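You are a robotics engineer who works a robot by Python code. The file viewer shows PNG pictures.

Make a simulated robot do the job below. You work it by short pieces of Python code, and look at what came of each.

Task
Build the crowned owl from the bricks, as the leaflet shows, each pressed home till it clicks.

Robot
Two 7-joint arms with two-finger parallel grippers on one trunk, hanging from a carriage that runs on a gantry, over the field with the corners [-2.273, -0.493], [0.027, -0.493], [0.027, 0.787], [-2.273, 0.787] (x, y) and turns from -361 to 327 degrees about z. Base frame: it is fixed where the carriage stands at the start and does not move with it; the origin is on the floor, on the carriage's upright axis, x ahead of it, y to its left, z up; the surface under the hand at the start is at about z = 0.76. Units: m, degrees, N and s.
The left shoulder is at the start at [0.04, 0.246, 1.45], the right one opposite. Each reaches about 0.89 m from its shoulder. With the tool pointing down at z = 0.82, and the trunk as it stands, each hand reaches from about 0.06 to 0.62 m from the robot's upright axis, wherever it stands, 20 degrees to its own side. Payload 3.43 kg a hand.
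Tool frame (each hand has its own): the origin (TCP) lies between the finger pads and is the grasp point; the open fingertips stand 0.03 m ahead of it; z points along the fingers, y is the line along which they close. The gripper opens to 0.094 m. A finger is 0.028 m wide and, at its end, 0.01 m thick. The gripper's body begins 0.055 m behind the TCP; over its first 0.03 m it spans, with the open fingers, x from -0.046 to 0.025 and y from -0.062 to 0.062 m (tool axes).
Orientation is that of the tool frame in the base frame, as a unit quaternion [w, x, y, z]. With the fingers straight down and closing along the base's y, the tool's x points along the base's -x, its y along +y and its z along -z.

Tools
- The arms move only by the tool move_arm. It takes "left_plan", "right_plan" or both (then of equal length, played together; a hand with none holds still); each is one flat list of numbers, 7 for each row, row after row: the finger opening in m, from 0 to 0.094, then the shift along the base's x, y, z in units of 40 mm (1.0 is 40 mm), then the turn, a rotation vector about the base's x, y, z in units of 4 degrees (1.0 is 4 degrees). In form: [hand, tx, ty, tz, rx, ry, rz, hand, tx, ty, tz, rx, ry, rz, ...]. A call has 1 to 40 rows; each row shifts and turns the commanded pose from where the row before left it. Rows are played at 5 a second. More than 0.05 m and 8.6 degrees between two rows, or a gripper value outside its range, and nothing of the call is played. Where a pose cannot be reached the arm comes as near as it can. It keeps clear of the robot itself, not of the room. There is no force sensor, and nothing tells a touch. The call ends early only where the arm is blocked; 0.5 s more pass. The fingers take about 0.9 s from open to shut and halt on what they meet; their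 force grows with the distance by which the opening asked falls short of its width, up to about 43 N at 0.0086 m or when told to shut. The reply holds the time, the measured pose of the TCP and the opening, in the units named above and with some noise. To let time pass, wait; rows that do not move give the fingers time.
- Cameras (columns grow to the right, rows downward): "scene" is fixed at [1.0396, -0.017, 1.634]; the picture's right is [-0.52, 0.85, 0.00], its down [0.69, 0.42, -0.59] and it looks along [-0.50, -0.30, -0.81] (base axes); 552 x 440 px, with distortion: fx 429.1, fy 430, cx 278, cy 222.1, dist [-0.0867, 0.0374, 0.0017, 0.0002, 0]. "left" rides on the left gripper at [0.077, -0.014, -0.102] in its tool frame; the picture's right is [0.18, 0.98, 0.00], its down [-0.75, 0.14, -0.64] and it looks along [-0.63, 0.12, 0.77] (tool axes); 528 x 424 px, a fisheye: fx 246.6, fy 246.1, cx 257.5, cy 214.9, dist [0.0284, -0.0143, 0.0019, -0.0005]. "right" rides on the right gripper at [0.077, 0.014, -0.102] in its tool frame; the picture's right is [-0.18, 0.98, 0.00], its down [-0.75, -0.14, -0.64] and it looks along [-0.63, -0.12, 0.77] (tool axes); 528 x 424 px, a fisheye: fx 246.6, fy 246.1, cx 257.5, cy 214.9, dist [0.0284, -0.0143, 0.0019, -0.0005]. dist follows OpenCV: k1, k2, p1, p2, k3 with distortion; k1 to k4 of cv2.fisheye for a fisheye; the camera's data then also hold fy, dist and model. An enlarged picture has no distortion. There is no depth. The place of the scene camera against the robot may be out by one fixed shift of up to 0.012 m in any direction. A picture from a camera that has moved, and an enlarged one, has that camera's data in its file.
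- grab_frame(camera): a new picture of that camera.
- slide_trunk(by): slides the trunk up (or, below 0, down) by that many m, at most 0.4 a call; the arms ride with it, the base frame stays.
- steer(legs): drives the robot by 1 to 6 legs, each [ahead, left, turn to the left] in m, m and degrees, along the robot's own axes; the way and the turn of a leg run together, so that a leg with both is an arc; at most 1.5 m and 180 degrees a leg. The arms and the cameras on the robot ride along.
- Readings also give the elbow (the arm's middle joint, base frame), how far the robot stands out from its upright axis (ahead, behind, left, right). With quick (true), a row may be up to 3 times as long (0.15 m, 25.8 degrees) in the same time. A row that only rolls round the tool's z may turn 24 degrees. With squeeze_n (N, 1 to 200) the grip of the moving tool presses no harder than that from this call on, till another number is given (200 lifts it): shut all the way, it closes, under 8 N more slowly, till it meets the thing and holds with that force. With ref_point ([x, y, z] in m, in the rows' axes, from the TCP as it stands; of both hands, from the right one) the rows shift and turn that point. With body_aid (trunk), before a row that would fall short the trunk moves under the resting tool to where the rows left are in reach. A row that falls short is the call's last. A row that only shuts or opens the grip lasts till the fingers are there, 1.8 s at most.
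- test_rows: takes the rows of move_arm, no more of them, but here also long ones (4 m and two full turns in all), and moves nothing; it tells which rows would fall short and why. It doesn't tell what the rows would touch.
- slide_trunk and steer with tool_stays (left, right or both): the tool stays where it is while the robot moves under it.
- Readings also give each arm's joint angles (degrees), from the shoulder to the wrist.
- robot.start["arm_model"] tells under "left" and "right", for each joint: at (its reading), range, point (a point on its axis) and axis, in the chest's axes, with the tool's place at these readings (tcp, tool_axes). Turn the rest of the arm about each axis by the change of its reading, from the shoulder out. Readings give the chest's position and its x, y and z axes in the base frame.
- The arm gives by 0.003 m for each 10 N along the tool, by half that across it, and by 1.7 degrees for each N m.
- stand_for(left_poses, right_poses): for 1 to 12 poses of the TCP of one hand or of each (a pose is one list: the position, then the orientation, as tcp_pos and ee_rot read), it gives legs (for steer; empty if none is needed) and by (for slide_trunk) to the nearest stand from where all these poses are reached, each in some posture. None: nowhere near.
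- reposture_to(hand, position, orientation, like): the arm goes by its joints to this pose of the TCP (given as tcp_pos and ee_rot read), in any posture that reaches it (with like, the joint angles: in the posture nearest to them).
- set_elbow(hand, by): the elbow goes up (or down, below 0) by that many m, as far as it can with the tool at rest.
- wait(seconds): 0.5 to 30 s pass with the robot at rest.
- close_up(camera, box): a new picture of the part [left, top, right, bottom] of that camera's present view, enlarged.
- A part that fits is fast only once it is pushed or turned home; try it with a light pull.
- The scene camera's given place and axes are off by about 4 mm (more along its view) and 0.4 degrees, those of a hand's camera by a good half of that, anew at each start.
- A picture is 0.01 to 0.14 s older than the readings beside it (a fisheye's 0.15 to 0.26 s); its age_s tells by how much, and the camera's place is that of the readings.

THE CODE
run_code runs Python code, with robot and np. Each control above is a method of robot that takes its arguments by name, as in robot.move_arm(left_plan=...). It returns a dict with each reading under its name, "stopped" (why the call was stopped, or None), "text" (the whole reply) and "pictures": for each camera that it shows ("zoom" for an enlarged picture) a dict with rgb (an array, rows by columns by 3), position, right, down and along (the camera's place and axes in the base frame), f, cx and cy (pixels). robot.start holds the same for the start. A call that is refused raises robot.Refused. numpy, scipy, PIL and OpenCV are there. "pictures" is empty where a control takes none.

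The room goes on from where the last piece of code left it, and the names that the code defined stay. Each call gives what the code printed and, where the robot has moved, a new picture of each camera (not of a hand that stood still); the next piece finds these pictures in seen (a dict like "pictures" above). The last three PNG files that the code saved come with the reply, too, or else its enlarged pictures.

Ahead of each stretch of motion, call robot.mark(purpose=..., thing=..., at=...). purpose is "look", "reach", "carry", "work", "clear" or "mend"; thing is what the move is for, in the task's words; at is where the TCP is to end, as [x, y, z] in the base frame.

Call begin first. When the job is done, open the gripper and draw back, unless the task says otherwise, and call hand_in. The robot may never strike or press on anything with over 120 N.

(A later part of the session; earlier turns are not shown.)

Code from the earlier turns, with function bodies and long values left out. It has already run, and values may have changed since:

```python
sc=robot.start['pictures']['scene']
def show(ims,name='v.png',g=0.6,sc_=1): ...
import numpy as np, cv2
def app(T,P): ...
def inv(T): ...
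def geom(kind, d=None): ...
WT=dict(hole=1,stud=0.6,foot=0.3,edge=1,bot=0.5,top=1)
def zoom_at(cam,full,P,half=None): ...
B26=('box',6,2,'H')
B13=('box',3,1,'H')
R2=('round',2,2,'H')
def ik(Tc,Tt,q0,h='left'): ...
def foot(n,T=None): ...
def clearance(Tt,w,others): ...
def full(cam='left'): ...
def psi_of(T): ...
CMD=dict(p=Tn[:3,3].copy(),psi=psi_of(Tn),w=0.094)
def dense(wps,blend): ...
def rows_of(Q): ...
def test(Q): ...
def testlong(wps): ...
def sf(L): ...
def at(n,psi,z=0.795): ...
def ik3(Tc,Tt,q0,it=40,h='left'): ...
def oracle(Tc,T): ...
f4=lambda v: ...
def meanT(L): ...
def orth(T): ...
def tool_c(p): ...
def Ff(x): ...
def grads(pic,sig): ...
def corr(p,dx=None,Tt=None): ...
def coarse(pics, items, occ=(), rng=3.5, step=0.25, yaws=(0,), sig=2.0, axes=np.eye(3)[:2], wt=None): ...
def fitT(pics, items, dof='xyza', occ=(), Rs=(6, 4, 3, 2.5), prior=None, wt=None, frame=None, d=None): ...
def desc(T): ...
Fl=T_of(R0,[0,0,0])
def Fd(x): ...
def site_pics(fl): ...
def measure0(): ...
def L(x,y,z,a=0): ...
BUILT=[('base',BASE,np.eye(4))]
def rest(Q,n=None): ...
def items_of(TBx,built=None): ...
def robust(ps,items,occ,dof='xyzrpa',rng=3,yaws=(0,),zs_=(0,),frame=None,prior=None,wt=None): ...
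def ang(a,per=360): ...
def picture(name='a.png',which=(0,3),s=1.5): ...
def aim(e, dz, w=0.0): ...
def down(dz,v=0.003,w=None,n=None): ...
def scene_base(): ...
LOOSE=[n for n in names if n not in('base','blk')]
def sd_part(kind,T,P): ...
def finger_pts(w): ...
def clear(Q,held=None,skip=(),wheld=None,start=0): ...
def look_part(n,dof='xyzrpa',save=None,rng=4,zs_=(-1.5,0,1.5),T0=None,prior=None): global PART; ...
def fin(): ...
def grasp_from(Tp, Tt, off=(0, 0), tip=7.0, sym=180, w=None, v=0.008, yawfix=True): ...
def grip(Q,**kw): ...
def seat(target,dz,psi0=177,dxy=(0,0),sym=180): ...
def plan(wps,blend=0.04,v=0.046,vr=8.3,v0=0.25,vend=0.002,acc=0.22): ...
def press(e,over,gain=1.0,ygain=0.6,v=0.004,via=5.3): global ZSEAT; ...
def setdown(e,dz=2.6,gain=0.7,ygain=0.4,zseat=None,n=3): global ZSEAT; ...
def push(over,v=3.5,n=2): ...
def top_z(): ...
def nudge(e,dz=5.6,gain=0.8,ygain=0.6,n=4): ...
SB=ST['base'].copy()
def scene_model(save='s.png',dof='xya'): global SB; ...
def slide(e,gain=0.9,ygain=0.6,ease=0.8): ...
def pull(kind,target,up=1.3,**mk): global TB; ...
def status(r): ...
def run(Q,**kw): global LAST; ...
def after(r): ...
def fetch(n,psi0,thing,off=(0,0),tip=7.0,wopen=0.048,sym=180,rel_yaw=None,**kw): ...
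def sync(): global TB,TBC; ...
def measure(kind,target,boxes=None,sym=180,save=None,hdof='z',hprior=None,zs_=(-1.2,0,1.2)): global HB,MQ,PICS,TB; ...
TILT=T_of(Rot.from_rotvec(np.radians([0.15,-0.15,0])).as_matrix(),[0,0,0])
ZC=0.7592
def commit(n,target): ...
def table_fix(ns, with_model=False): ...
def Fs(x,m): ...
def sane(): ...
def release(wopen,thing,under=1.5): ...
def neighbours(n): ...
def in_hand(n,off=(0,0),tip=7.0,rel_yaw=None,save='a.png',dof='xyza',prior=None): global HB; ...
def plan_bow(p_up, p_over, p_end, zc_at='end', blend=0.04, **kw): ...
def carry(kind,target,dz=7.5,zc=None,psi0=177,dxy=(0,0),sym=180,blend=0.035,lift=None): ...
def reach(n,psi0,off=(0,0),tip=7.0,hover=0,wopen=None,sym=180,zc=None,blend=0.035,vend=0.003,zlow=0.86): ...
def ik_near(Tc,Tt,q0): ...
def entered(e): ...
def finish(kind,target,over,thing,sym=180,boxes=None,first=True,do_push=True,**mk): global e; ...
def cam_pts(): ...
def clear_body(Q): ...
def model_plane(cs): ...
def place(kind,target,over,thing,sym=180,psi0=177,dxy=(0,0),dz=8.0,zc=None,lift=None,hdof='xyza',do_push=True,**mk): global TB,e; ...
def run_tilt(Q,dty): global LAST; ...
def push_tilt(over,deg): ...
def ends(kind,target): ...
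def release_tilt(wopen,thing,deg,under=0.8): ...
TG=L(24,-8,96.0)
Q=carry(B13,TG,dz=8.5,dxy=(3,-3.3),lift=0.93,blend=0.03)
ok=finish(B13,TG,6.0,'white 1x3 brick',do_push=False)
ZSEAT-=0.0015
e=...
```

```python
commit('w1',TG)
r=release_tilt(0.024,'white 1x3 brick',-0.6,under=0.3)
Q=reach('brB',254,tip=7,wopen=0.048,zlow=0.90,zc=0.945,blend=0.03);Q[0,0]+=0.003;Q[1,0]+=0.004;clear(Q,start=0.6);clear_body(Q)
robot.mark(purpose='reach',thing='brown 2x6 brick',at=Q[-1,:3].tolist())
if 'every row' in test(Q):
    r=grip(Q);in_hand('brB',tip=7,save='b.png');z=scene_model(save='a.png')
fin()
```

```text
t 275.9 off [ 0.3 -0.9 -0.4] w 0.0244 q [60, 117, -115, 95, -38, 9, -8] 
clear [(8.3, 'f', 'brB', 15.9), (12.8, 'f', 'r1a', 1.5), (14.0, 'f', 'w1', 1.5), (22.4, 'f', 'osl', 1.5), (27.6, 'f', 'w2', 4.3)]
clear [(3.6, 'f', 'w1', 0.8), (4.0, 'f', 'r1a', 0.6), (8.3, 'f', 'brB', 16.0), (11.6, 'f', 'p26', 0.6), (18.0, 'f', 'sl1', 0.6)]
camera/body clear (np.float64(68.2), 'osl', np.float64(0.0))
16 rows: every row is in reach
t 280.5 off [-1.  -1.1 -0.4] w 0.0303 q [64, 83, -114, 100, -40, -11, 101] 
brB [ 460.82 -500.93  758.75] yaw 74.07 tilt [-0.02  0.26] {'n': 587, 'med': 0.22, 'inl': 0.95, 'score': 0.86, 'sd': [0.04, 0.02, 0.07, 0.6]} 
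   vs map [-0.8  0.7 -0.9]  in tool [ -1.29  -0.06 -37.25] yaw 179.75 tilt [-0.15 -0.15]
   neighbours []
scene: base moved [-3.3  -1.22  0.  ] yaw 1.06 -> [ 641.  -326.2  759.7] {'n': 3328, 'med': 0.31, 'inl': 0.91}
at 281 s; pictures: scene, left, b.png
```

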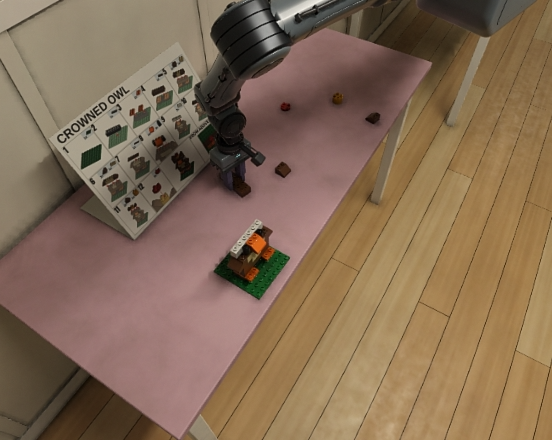

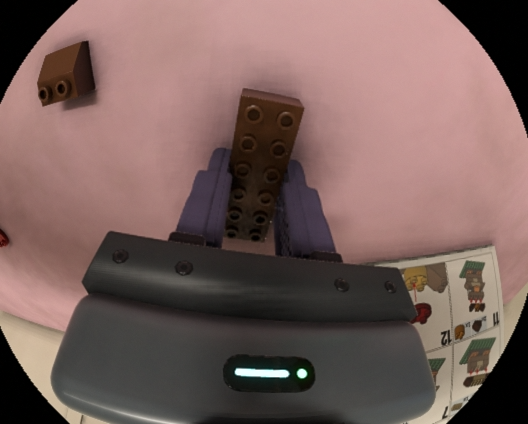

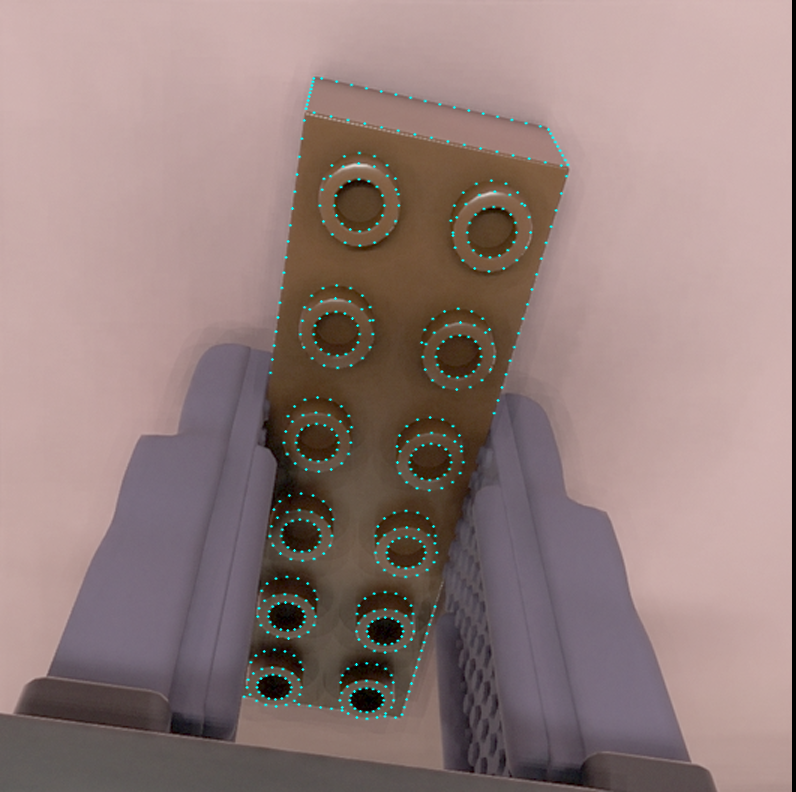

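View /workdir/runs/start0/a.png

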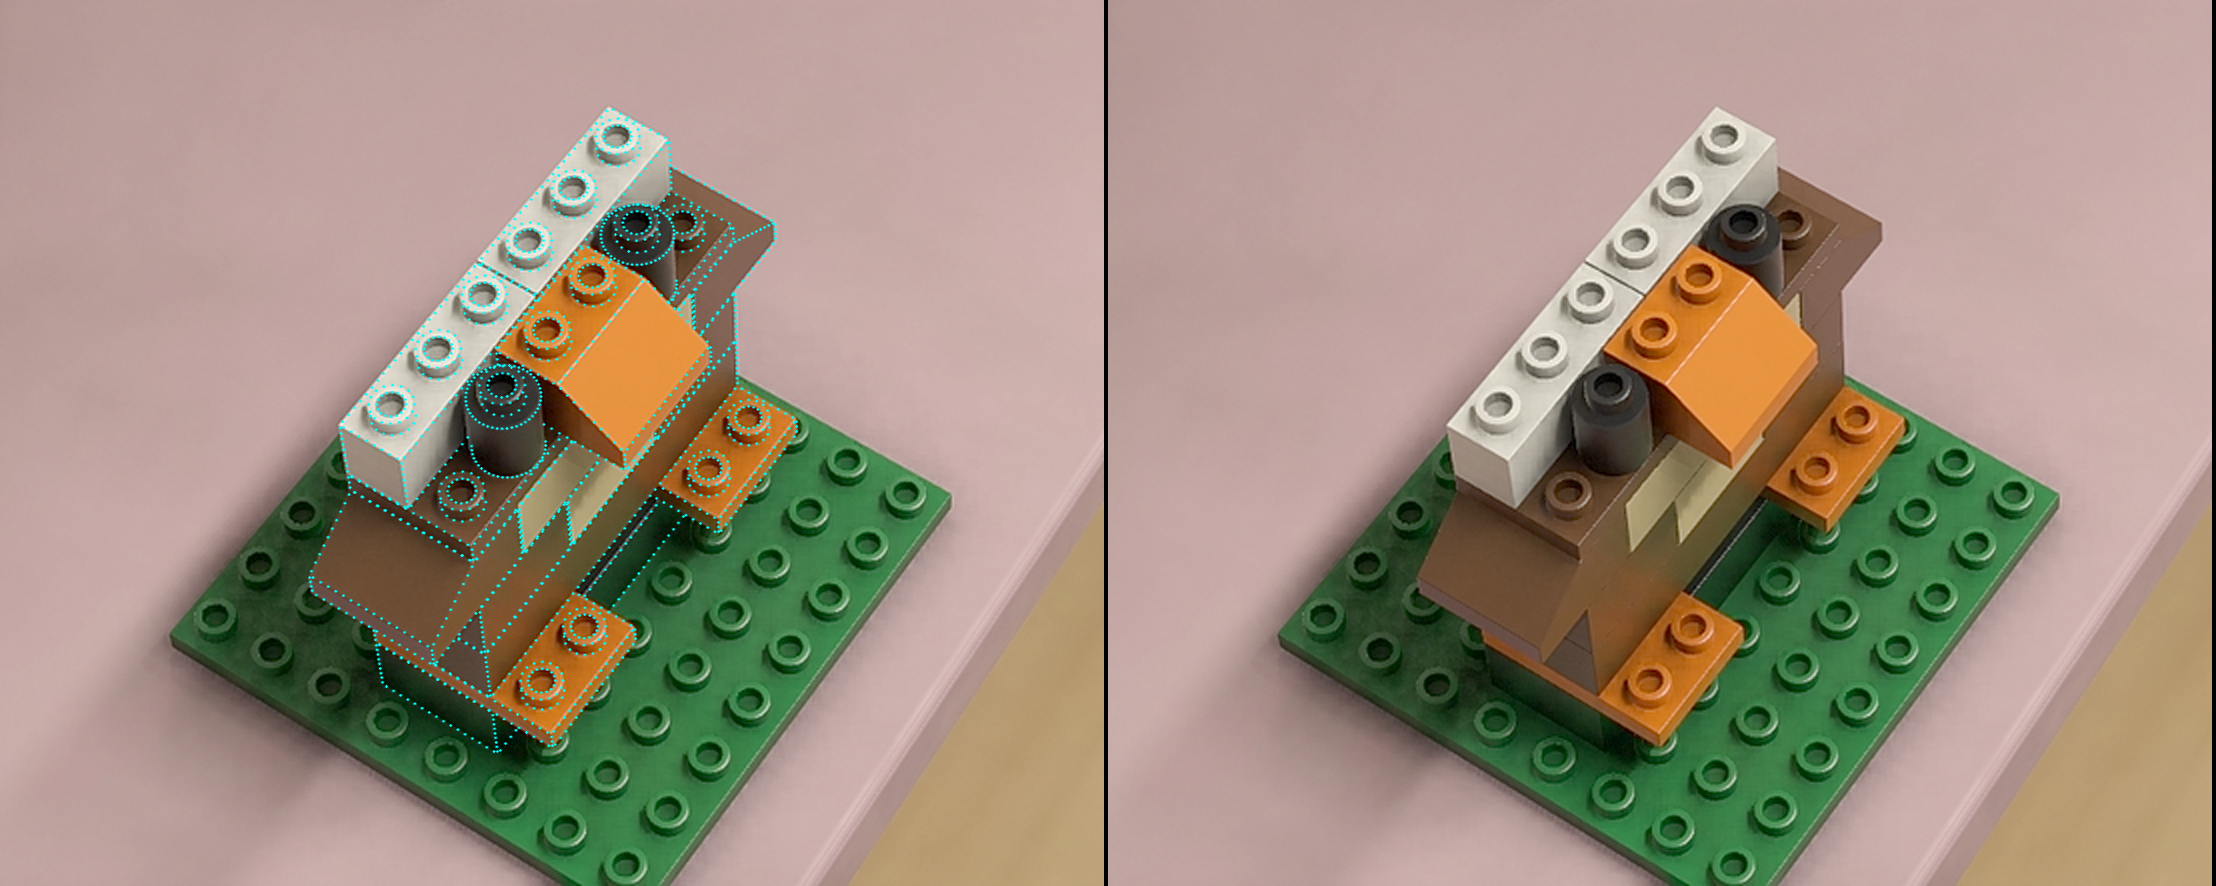

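```python
def heights(ns,z=None):
    its=items_of(SB);oc=[(geom(k),T) for k,T in its]
    zs=[zoom_at('scene',sc,app(SB,[0,0,h])) for h in(0.04,max(0.05,top_z()-ZC-0.02))]
    G,i=fitT(zs,its,'xyarp',Rs=(2,2));its=[(k,G@T) for k,T in its]
    for j,(n,k,T) in enumerate(BUILT):
        if ns and n not in ns: continue
        try:
            G,i=fitT(zs,[its[j]],'z',[(geom(k2),T2) for j2,(k2,T2) in enumerate(its) if j2!=j],Rs=(3,2,2),wt=dict(WT,bot=0));print(n,'dz',i['x'],i['n'],i['med'])
        except Exception as ex: print(n,'-')
    return zs
zs=heights(['p26','osl','r1a','r1b','w1','w2','sl1','or1','or2'])
show([zs[1]],'a.png',sc_=3);fin()
```

```text
or1 dz [-0.15] 243 0.3
or2 dz [-0.03] 237 0.24
sl1 dz [-0.47] 145 0.39
p26 dz [-0.03] 264 0.3
osl dz [0.08] 351 0.16
r1a dz [-0.0] 174 0.42
r1b dz [-0.03] 170 0.31
w2 dz [0.18] 395 0.3
w1 dz [-0.1] 410 0.24
at 281 s; pictures: a.png
```

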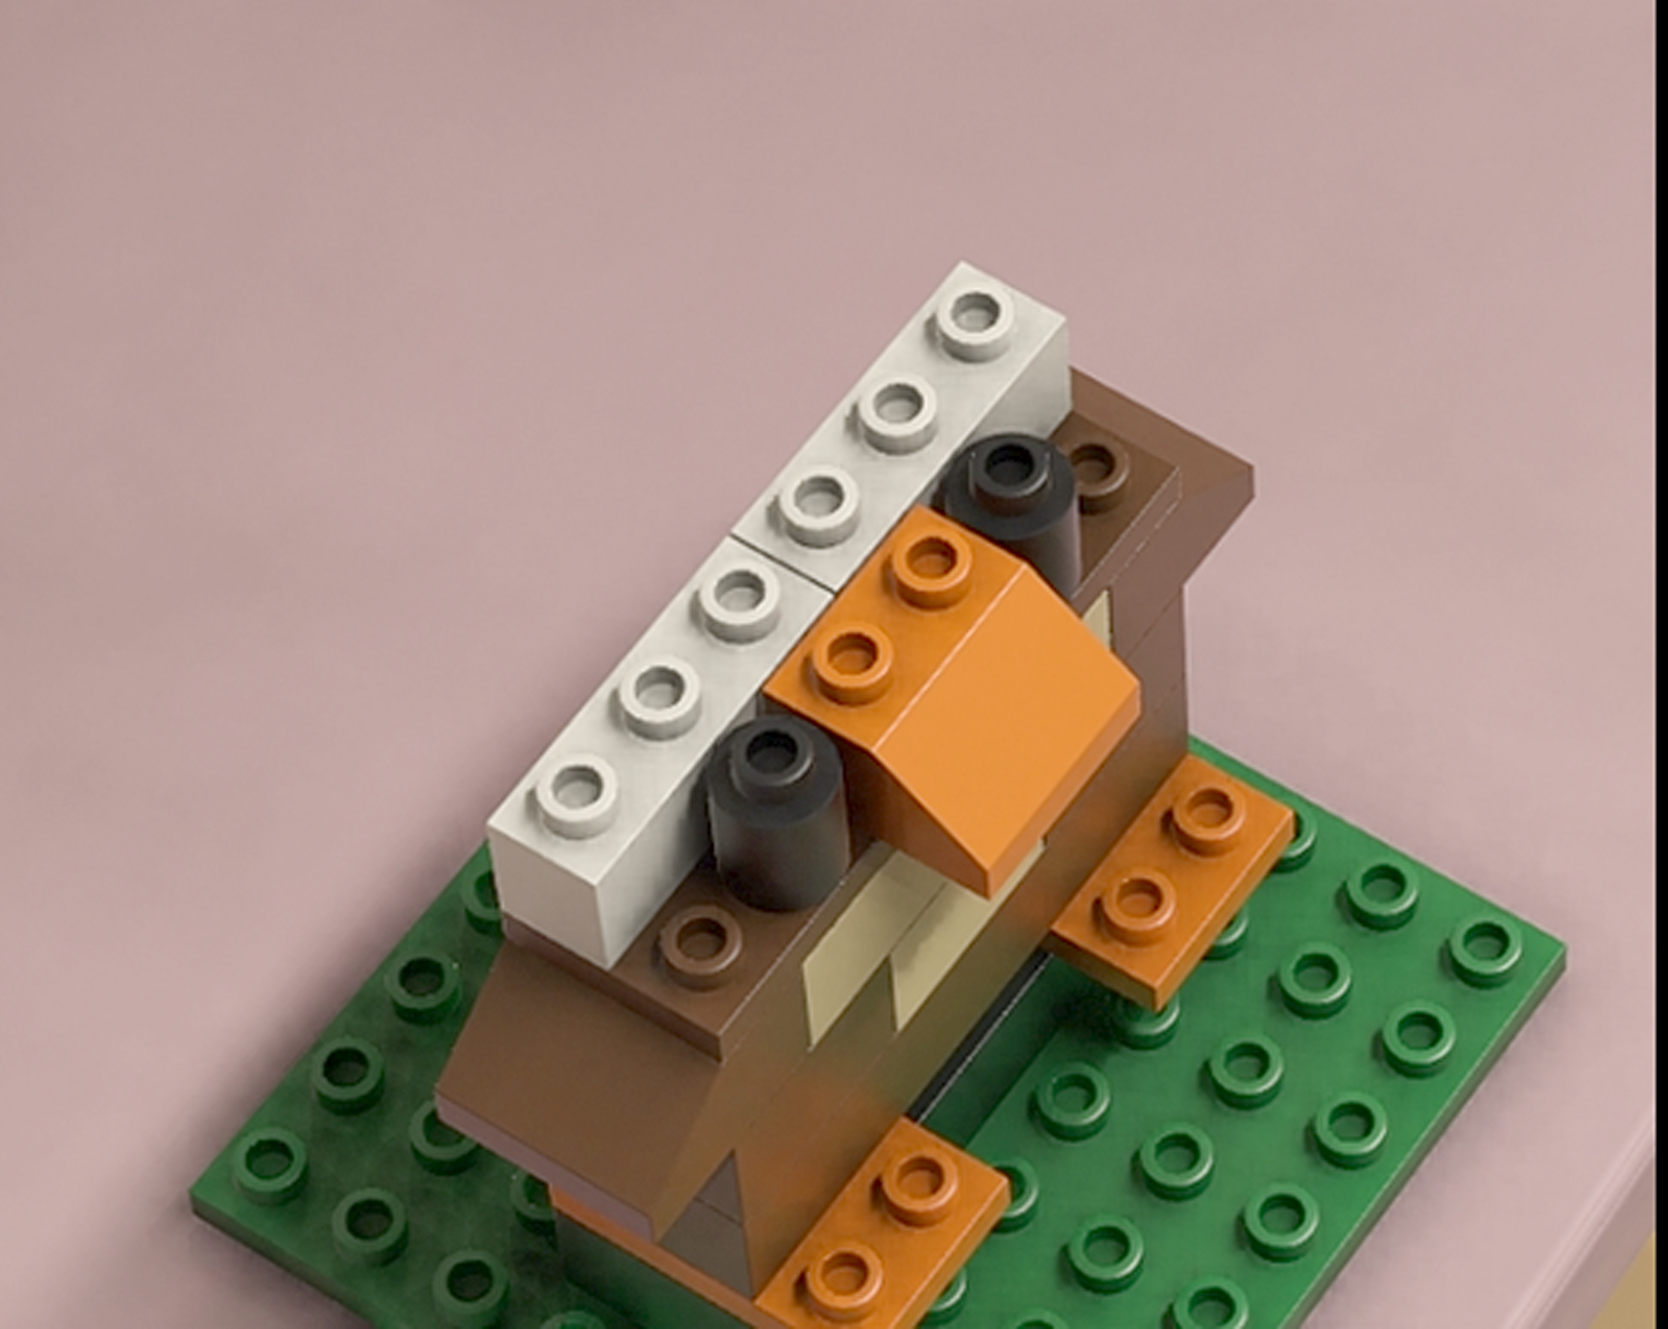

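```python
BOX=([200,40,330,170],[120,40,250,170],[275,55,405,185],[205,130,315,240]);TG=L(0,0,115.2)
ok=place(B26,TG,11.5,'brown 2x6 brick',dz=8.5,lift=0.92);fin()
```

```text
clear [(5.0, 'h', 'osl', 17.0), (5.0, 'h', 'r1a', 17.0), (5.0, 'h', 'w1', 17.0), (5.1, 'h', 'r1b', 17.0), (5.1, 'h', 'w2', 17.0)]
camera/body clear (np.float64(96.2), 'osl', np.float64(17.0))
17 rows: every row is in reach
t 284.8 off [-0.1 -2.4 -0.1] w 0.0303 q [63, 125, -111, 108, -45, 2, -7] 
   held [ -1.27  -0.01 -37.24] yaw 179.79 tilt [-0.15 -0.15] [[0.02, 0.05, 0.02, 0.79], 903, 0.34, 0.87] | base [ 641.44 -326.25  758.74] yaw -1.87 tilt [0.12 0.01] [3342, 0.4, 0.85, 0.83]
ERR xyz [-1.76 -0.52  8.55] yaw 0.31 tilt [ 0.02 -0.08] cmd [ 639.72 -326.26  920.15]
t 285.9 off [-2.3 -0.2  0.9] w 0.0303 q [63, 124, -112, 108, -44, 2, -7] 
   held [ -1.27  -0.01 -37.24] yaw 179.79 tilt [-0.15 -0.15] [[-0.0], 902, 0.33, 0.88] | base [ 641.51 -326.08  759.01] yaw -1.85 tilt [ 0.16 -0.  ] [3301, 0.38, 0.84, 0.84]
ERR xyz [-0.86  0.9   5.74] yaw -0.18 tilt [ 0.02 -0.06] cmd [ 641.15 -325.88  917.51]
t 287.4 off [-1.  -1.2  1.8] w 0.0303 q [63, 124, -112, 107, -44, 2, -7] 
   held [ -1.27  -0.01 -37.24] yaw 179.79 tilt [-0.15 -0.15] [[0.0], 900, 0.33, 0.89] | base [ 642.04 -325.28  758.17] yaw -1.79 tilt [0.11 0.07] [3298, 0.38, 0.85, 0.82]
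ERR xyz [ 0.15 -0.97  4.1 ] yaw -0.17 tilt [ 0.16 -0.15] cmd [ 641.77 -326.58  914.66]
t 288.9 off [ 0.3 -1.6  0.8] w 0.0303 q [63, 124, -112, 107, -44, 2, -7] 
   held [ -1.27  -0.01 -37.24] yaw 179.79 tilt [-0.15 -0.15] [[0.0], 899, 0.32, 0.87] | base [ 642.39 -325.48  759.49] yaw -1.94 tilt [0.24 0.11] [3277, 0.4, 0.84, 0.82]
ERR xyz [ 0.49 -0.75  4.18] yaw -0.14 tilt [ 0.09 -0.08] cmd [ 641.66 -325.7   914.66]
t 290.4 off [ 0.4 -1.7  1.5] w 0.0303 q [63, 124, -112, 107, -44, 2, -7] 
   held [ -1.27  -0.01 -37.24] yaw 179.79 tilt [-0.15 -0.15] [[-0.0], 902, 0.34, 0.89] | base [ 641.4  -325.87  758.71] yaw -1.94 tilt [0.15 0.06] [3292, 0.38, 0.85, 0.82]
ERR xyz [-0.1  -0.17  3.55] yaw 0.00 tilt [ 0.03 -0.12] cmd [ 641.24 -325.01  914.66]
t 292.1 off [ 1.  -2.1 11.3] w 0.0303 q [64, 124, -113, 107, -44, 2, -7] 
   held [ -1.27  -0.01 -37.24] yaw 179.79 tilt [-0.15 -0.15] [[-0.0], 901, 0.35, 0.88] | base [ 642.62 -325.59  760.29] yaw -2.02 tilt [ 0.19 -0.02] [3235, 0.39, 0.85, 0.82]
ERR xyz [-0.1  -0.27 -0.15] yaw 0.03 tilt [ 0.22 -0.1 ] cmd [ 641.24 -325.01  900.26]
SEATED
at 292 s; pictures: scene, left, a.png
```

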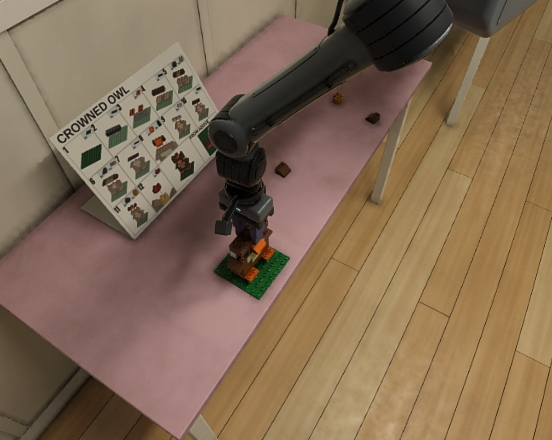

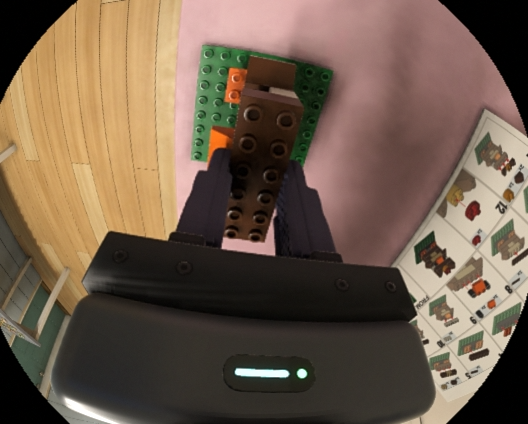

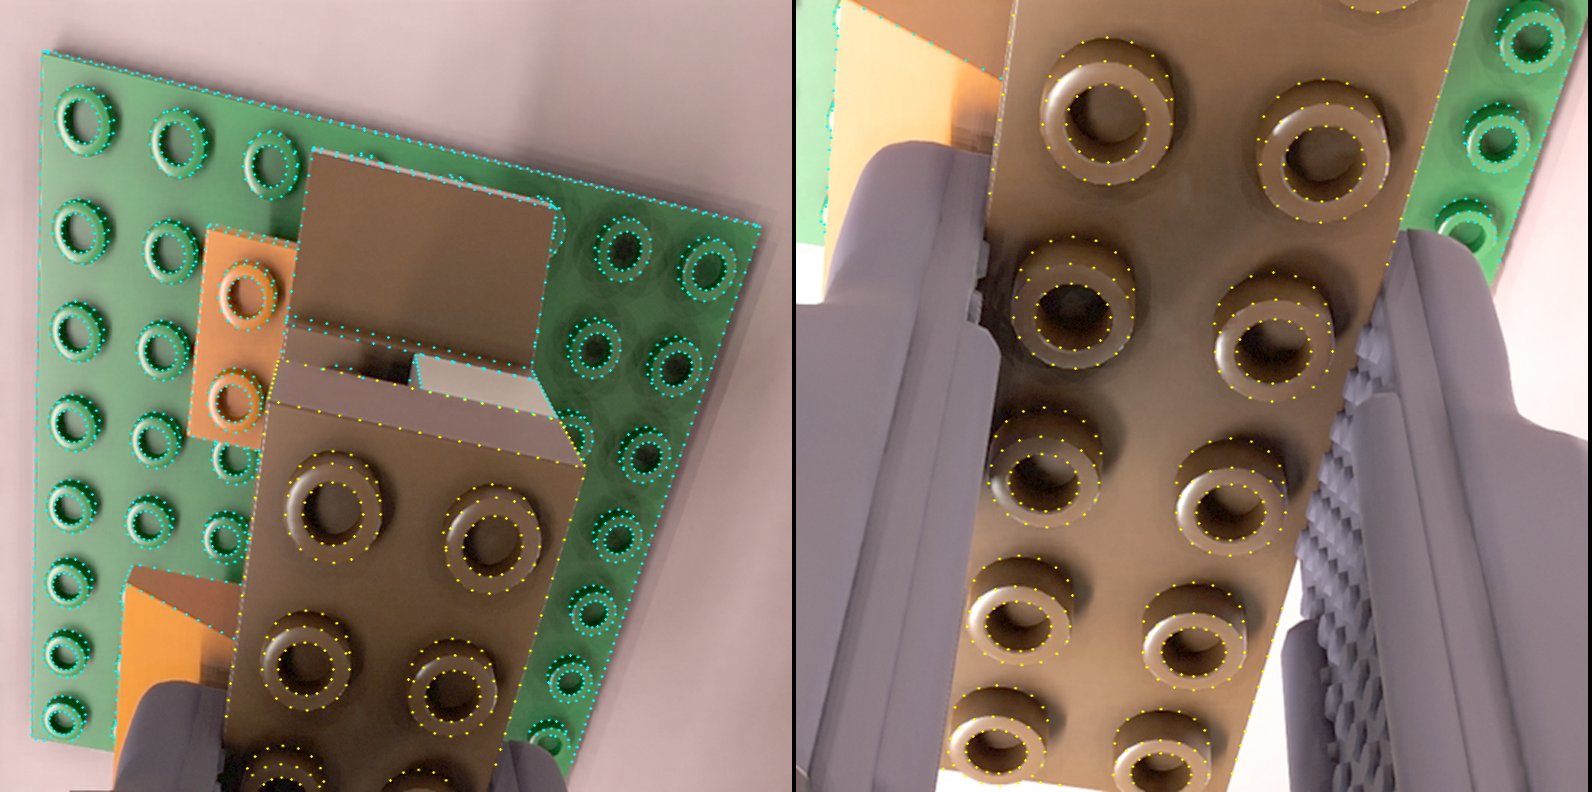

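```python
e=pull(B26,TG,up=2.2)
if abs(e[2])<0.4:
    commit('brB',TG)
    r=release(0.046,'brown 2x6 brick',under=0.7)
    fetch('yel',167,'yellow round brick',sym=90,tip=6.5)
fin()
```

```text
t 293.4 off [-0.8 -1.2 -0.9] w 0.0303 q [64, 124, -112, 107, -44, 2, -7] 
   held [ -1.27  -0.01 -37.23] yaw 179.79 tilt [-0.15 -0.15] [[0.01], 896, 0.34, 0.88] | base [ 640.97 -324.21  760.65] yaw -2.04 tilt [-0.06 -0.07] [3250, 0.38, 0.87, 0.8]
ERR xyz [-0.09 -0.24 -0.13] yaw 0.03 tilt [ 0.22 -0.07] cmd [ 641.24 -325.01  913.96]
pull: model rose about 0.4 mm, gap -0.13
t 294.5 off [-1.6 -1.4 -0.2] w 0.0465 q [64, 124, -113, 107, -43, 2, -7] 
clear [(8.4, 'f', 'yel', 18.1), (10.5, 'f', 'brB', 1.5), (28.2, 'f', 'osl', 1.5), (28.2, 'f', 'r1b', 1.5), (31.0, 'f', 'w1', 1.5)]
20 rows: every row is in reach
t 299.8 off [-0.4 -1.1 -0.4] w 0.0298 q [67, 16, -114, 101, -64, -27, 85] 
yel [   5.35 -426.51  758.91] yaw -12.78 tilt [0.24 0.22] {'n': 199, 'med': 0.59, 'inl': 0.71, 'score': 0.83, 'sd': [0.09, 0.02, 0.15, 1.59]} 
   vs map [ 0.9 -0.4 -0.8]  in tool [ -1.33   0.   -36.57] yaw 179.79 tilt [-0.15 -0.15]
   neighbours ['sl4']
scene: base moved [-3.94 -0.14  0.  ] yaw 1.37 -> [ 640.4 -325.2  759.7] {'n': 3307, 'med': 0.35, 'inl': 0.86}
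at 300 s; pictures: scene, left, a.png
```

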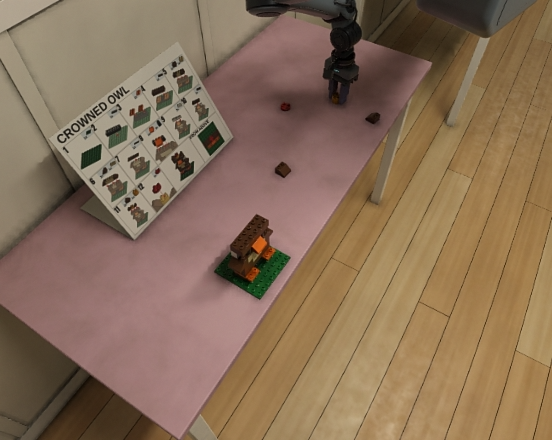

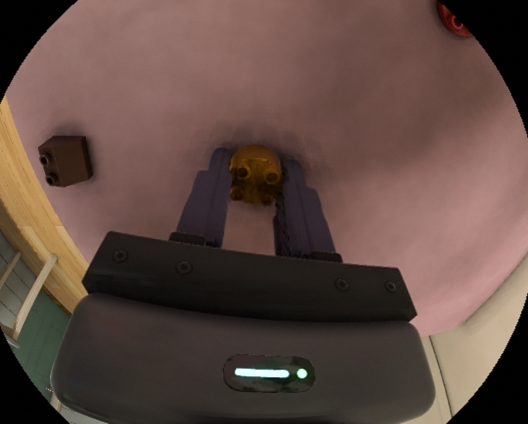

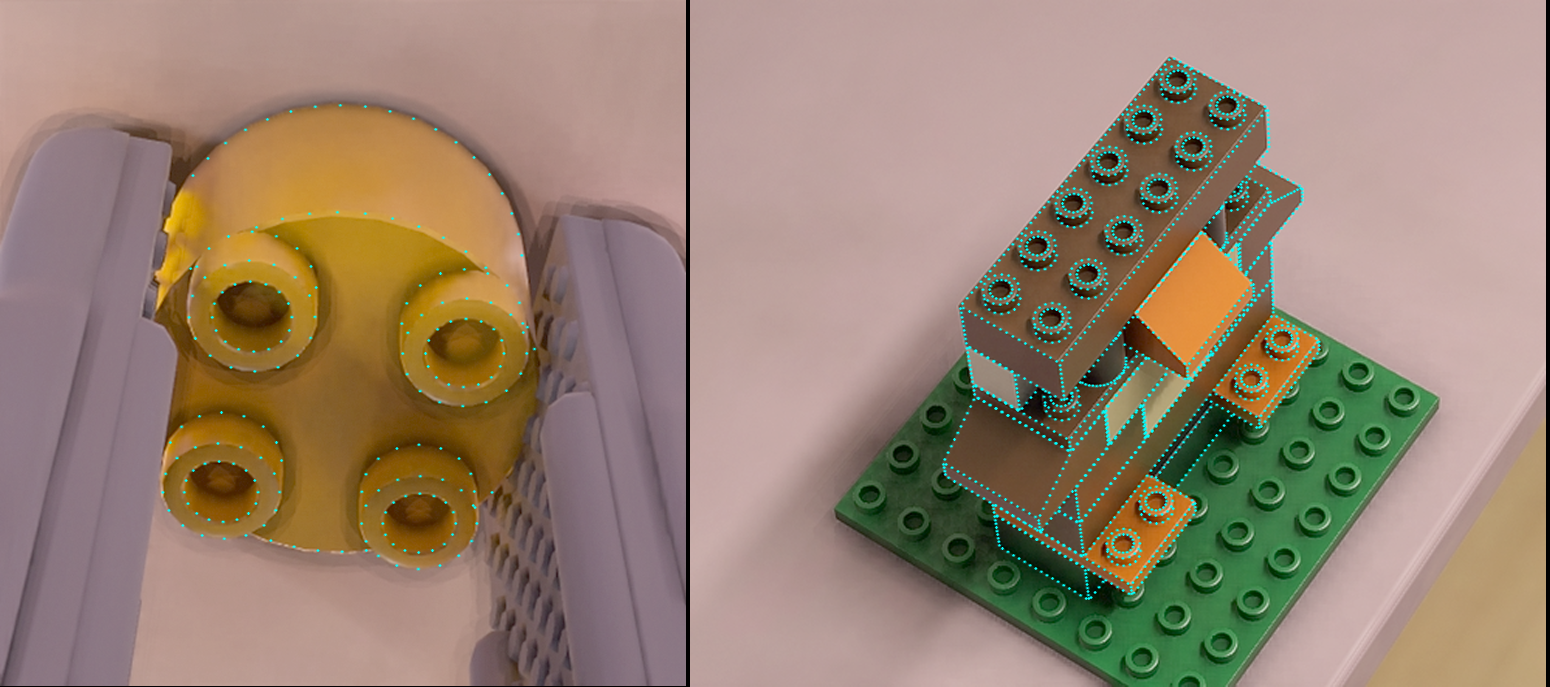

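```python
BOX=([200,45,330,175],[130,45,260,175],[270,55,400,185],[210,128,305,223]);TG=L(0,0,134.4)
ok=place(R2,TG,8.5,'yellow round brick',dz=8.5,sym=90);fin()
```

```text
clear [(3.9, 'h', 'brB', 21.0), (10.8, 'f', 'brB', 21.0), (23.1, 'h', 'osl', 21.0), (23.2, 'h', 'w1', 21.0), (23.2, 'h', 'w2', 21.0)]
camera/body clear (np.float64(96.3), 'brB', np.float64(20.7))
21 rows: every row is in reach
t 304.9 off [ 0.3 -0.5 -0.8] w 0.0298 q [78, 130, -111, 109, -59, -2, -11] 
   held [ -1.34   0.   -36.6 ] yaw 179.77 tilt [-0.15 -0.15] [[-0.0, 0.0, -0.03, -0.39], 302, 0.46, 0.71] | base [ 641.62 -324.73  759.77] yaw -1.61 tilt [ 0.13 -0.09] [4383, 0.38, 0.86, 0.8]
ERR xyz [-1.44 -0.24  7.71] yaw -0.13 tilt [-0.35  0.09] cmd [ 639.05 -325.12  938.67]
t 306.0 off [ 0.1 -0.6 -0.6] w 0.0298 q [78, 130, -111, 108, -59, -2, -12] 
   held [ -1.34   0.   -36.61] yaw 179.77 tilt [-0.15 -0.15] [[-0.01], 302, 0.44, 0.73] | base [ 641.34 -324.5   759.7 ] yaw -1.54 tilt [ 0.12 -0.07] [4334, 0.39, 0.85, 0.82]
ERR xyz [ 0.03 -0.25  5.96] yaw -0.11 tilt [-0.36  0.09] cmd [ 640.21 -324.97  936.86]
t 307.5 off [ 0.  -1.1  0.3] w 0.0298 q [78, 130, -112, 108, -58, -2, -12] 
   held [ -1.34   0.   -36.61] yaw 179.77 tilt [-0.15 -0.15] [[-0.01], 301, 0.43, 0.74] | base [ 639.37 -324.86  759.58] yaw -1.53 tilt [ 0.19 -0.08] [4332, 0.39, 0.85, 0.82]
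ERR xyz [-0.24 -0.14  3.32] yaw 0.17 tilt [-0.04  0.26] cmd [ 640.19 -324.78  933.8 ]
t 309.0 off [-0.2 -0.9  8.4] w 0.0298 q [78, 130, -112, 108, -58, -2, -12] 
   held [ -1.34   0.   -36.62] yaw 179.77 tilt [-0.15 -0.15] [[-0.02], 301, 0.45, 0.72] | base [ 639.26 -324.    758.97] yaw -1.54 tilt [ 0.29 -0.08] [4293, 0.4, 0.85, 0.82]
ERR xyz [-0.21 -0.16 -0.24] yaw 0.17 tilt [0.04 0.2 ] cmd [ 640.19 -324.78  922.4 ]
SEATED
at 309 s; pictures: scene, left, a.png
```

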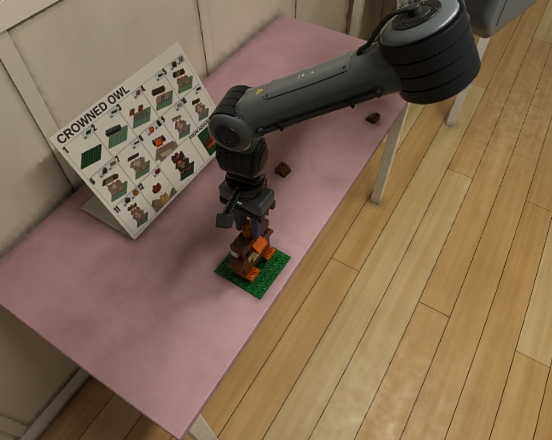

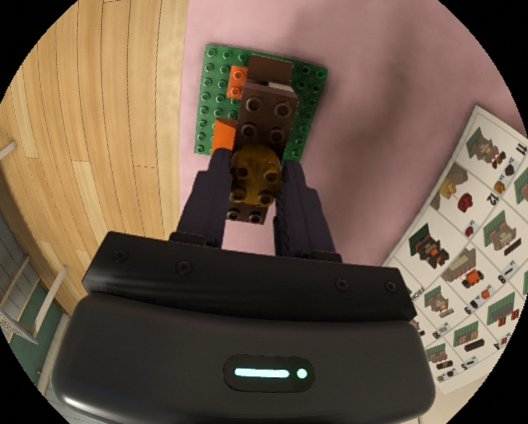

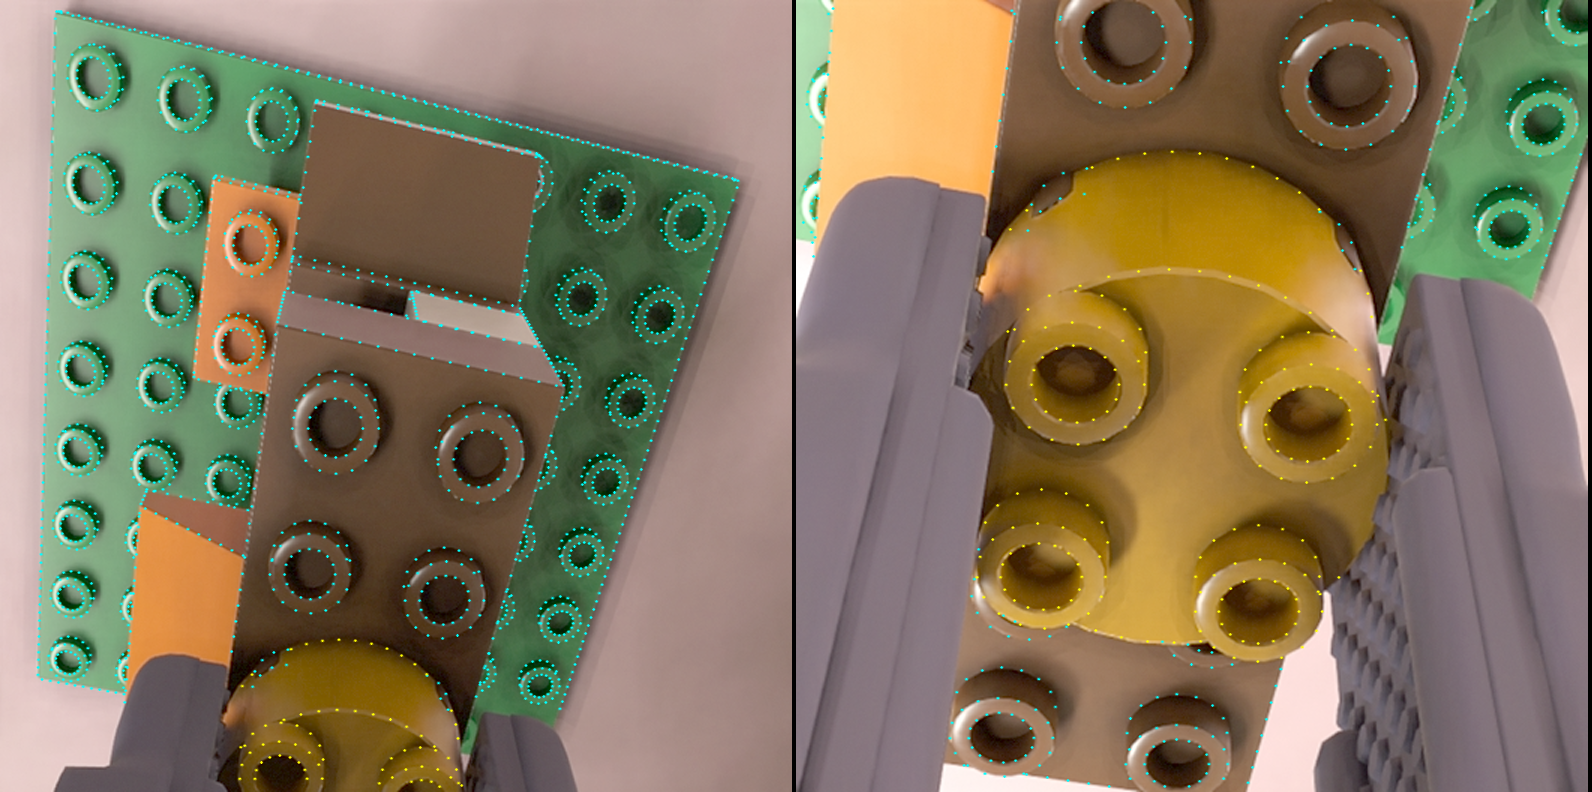

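```python
print(CMD, TG)
commit('yel',TG); release(0.046,'yellow round brick',under=1.0)
```

```text
{'p': array([ 0.64018722, -0.32477856,  0.92240335]), 'psi': np.float64(178.7704699516524), 'w': np.float64(0.0)} [[ 1.     -0.      0.      0.    ]
 [ 0.      1.      0.      0.    ]
 [ 0.      0.      1.      0.1344]
 [ 0.      0.      0.      1.    ]]
t 309.9 off [ 1.  -1.7 -0.3] w 0.046 q [78, 130, -112, 108, -58, -2, -12]
at 310 s; pictures: scene, left
```

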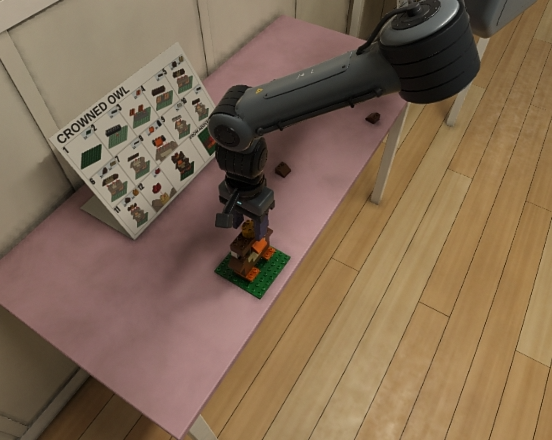

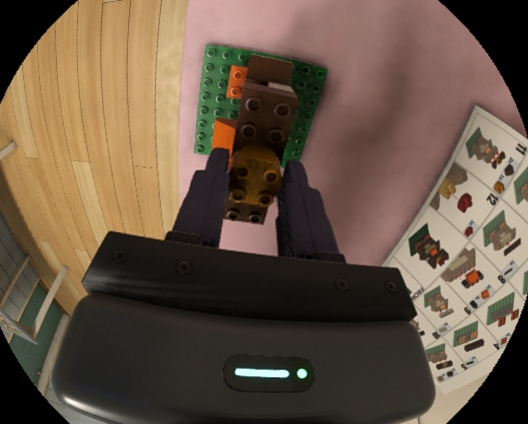

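```python
r=robot.close_up(camera='left',box=[400,110,528,300])
from PIL import Image
Image.fromarray(r['pictures']['zoom']['rgb']).rotate(180+0).save('a.png')
r=robot.close_up(camera='scene',box=[100,130,220,240])
Image.fromarray(r['pictures']['zoom']['rgb']).save('b.png')
print(list(LOOSE.keys()), list(BUILT.keys()))
fin()
```

```text
Traceback (most recent call last):
  File "code104", line 6, in <module>
    print(list(LOOSE.keys()), list(BUILT.keys()))
               ^^^^^^^^^^
AttributeError: 'list' object has no attribute 'keys'
at 310 s; pictures: a.png, b.png
```

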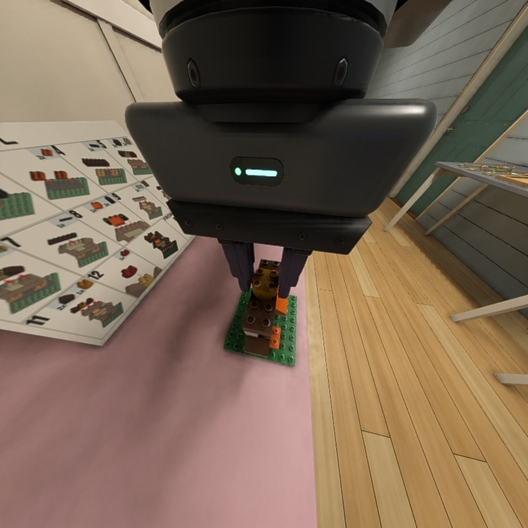

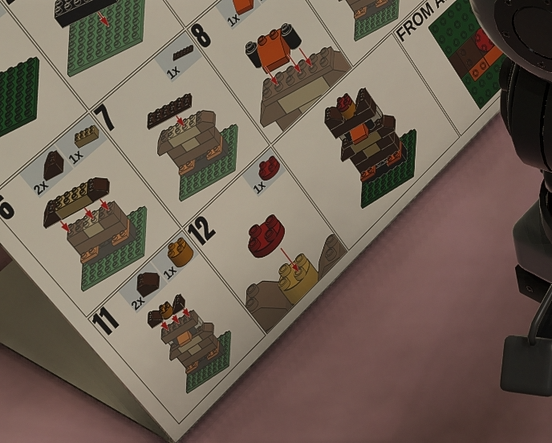

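```python
r=robot.close_up(camera='scene',box=[118,190,162,234])
Image.fromarray(r['pictures']['zoom']['rgb']).save('a.png')
r=robot.close_up(camera='scene',box=[148,165,192,209])
Image.fromarray(r['pictures']['zoom']['rgb']).save('b.png')
r=robot.close_up(camera='scene',box=[160,140,204,184])
Image.fromarray(r['pictures']['zoom']['rgb']).save('c.png')
print(LOOSE, [b[0] if isinstance(b,(list,tuple)) else b for b in BUILT])
fin()
```

```text
['sl3', 'sl4', 'red'] ['base', 'blk', 'or1', 'or2', 'brA', 't22', 'b22a', 'b22b', 't24', 'sl1', 'sl2', 'p26', 'osl', 'r1a', 'r1b', 'w2', 'w1', 'brB', 'yel']
at 310 s; pictures: a.png, b.png, c.png
```

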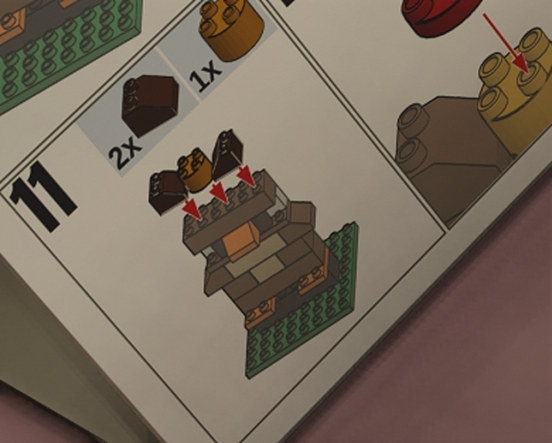

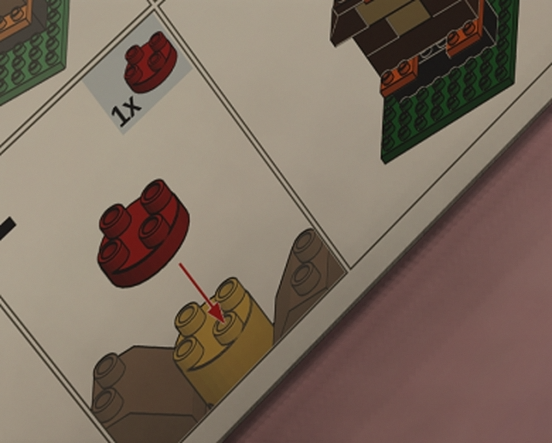

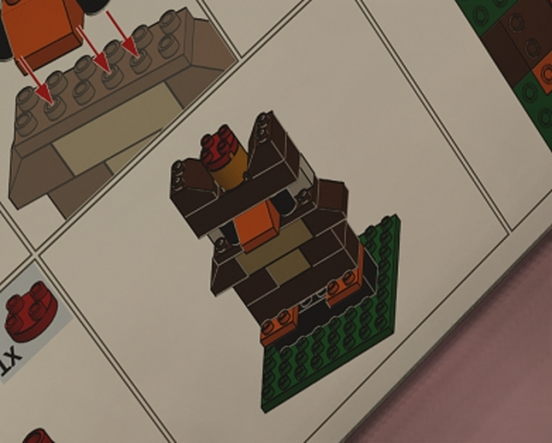

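```python
fetch('sl3',84,'brown slope',off=(2.5,0),tip=4.5,rel_yaw=0)
fin()
```

```text
clear [(8.3, 'f', 'sl3', 16.9), (10.0, 'f', 'yel', 1.5), (15.1, 'f', 'brB', 4.7), (32.4, 'f', 'w2', 4.9), (39.7, 'f', 'r1b', 4.3)]
17 rows: every row is in reach
t 314.3 off [ 0.1 -0.4 -1.5] w 0.0306 q [63, 78, -122, 118, -36, -29, -55] 
sl3 [ 354.46 -413.06  757.26] yaw 84.29 tilt [ 0.14 -0.06] {'n': 131, 'med': 0.56, 'inl': 0.76, 'score': 0.75, 'sd': [0.15, 0.04, 0.24, 2.62]} 
   vs map [ 0.6  2.9 -2.4]  in tool [  3.77   0.08 -34.1 ] yaw 0.08 tilt [-0.15 -0.15]
   neighbours []
scene: base moved [-4.33 -0.28  0.  ] yaw 1.40 -> [ 640.  -325.3  759.7] {'n': 3298, 'med': 0.33, 'inl': 0.86}
at 314 s; pictures: scene, left, a.png
```

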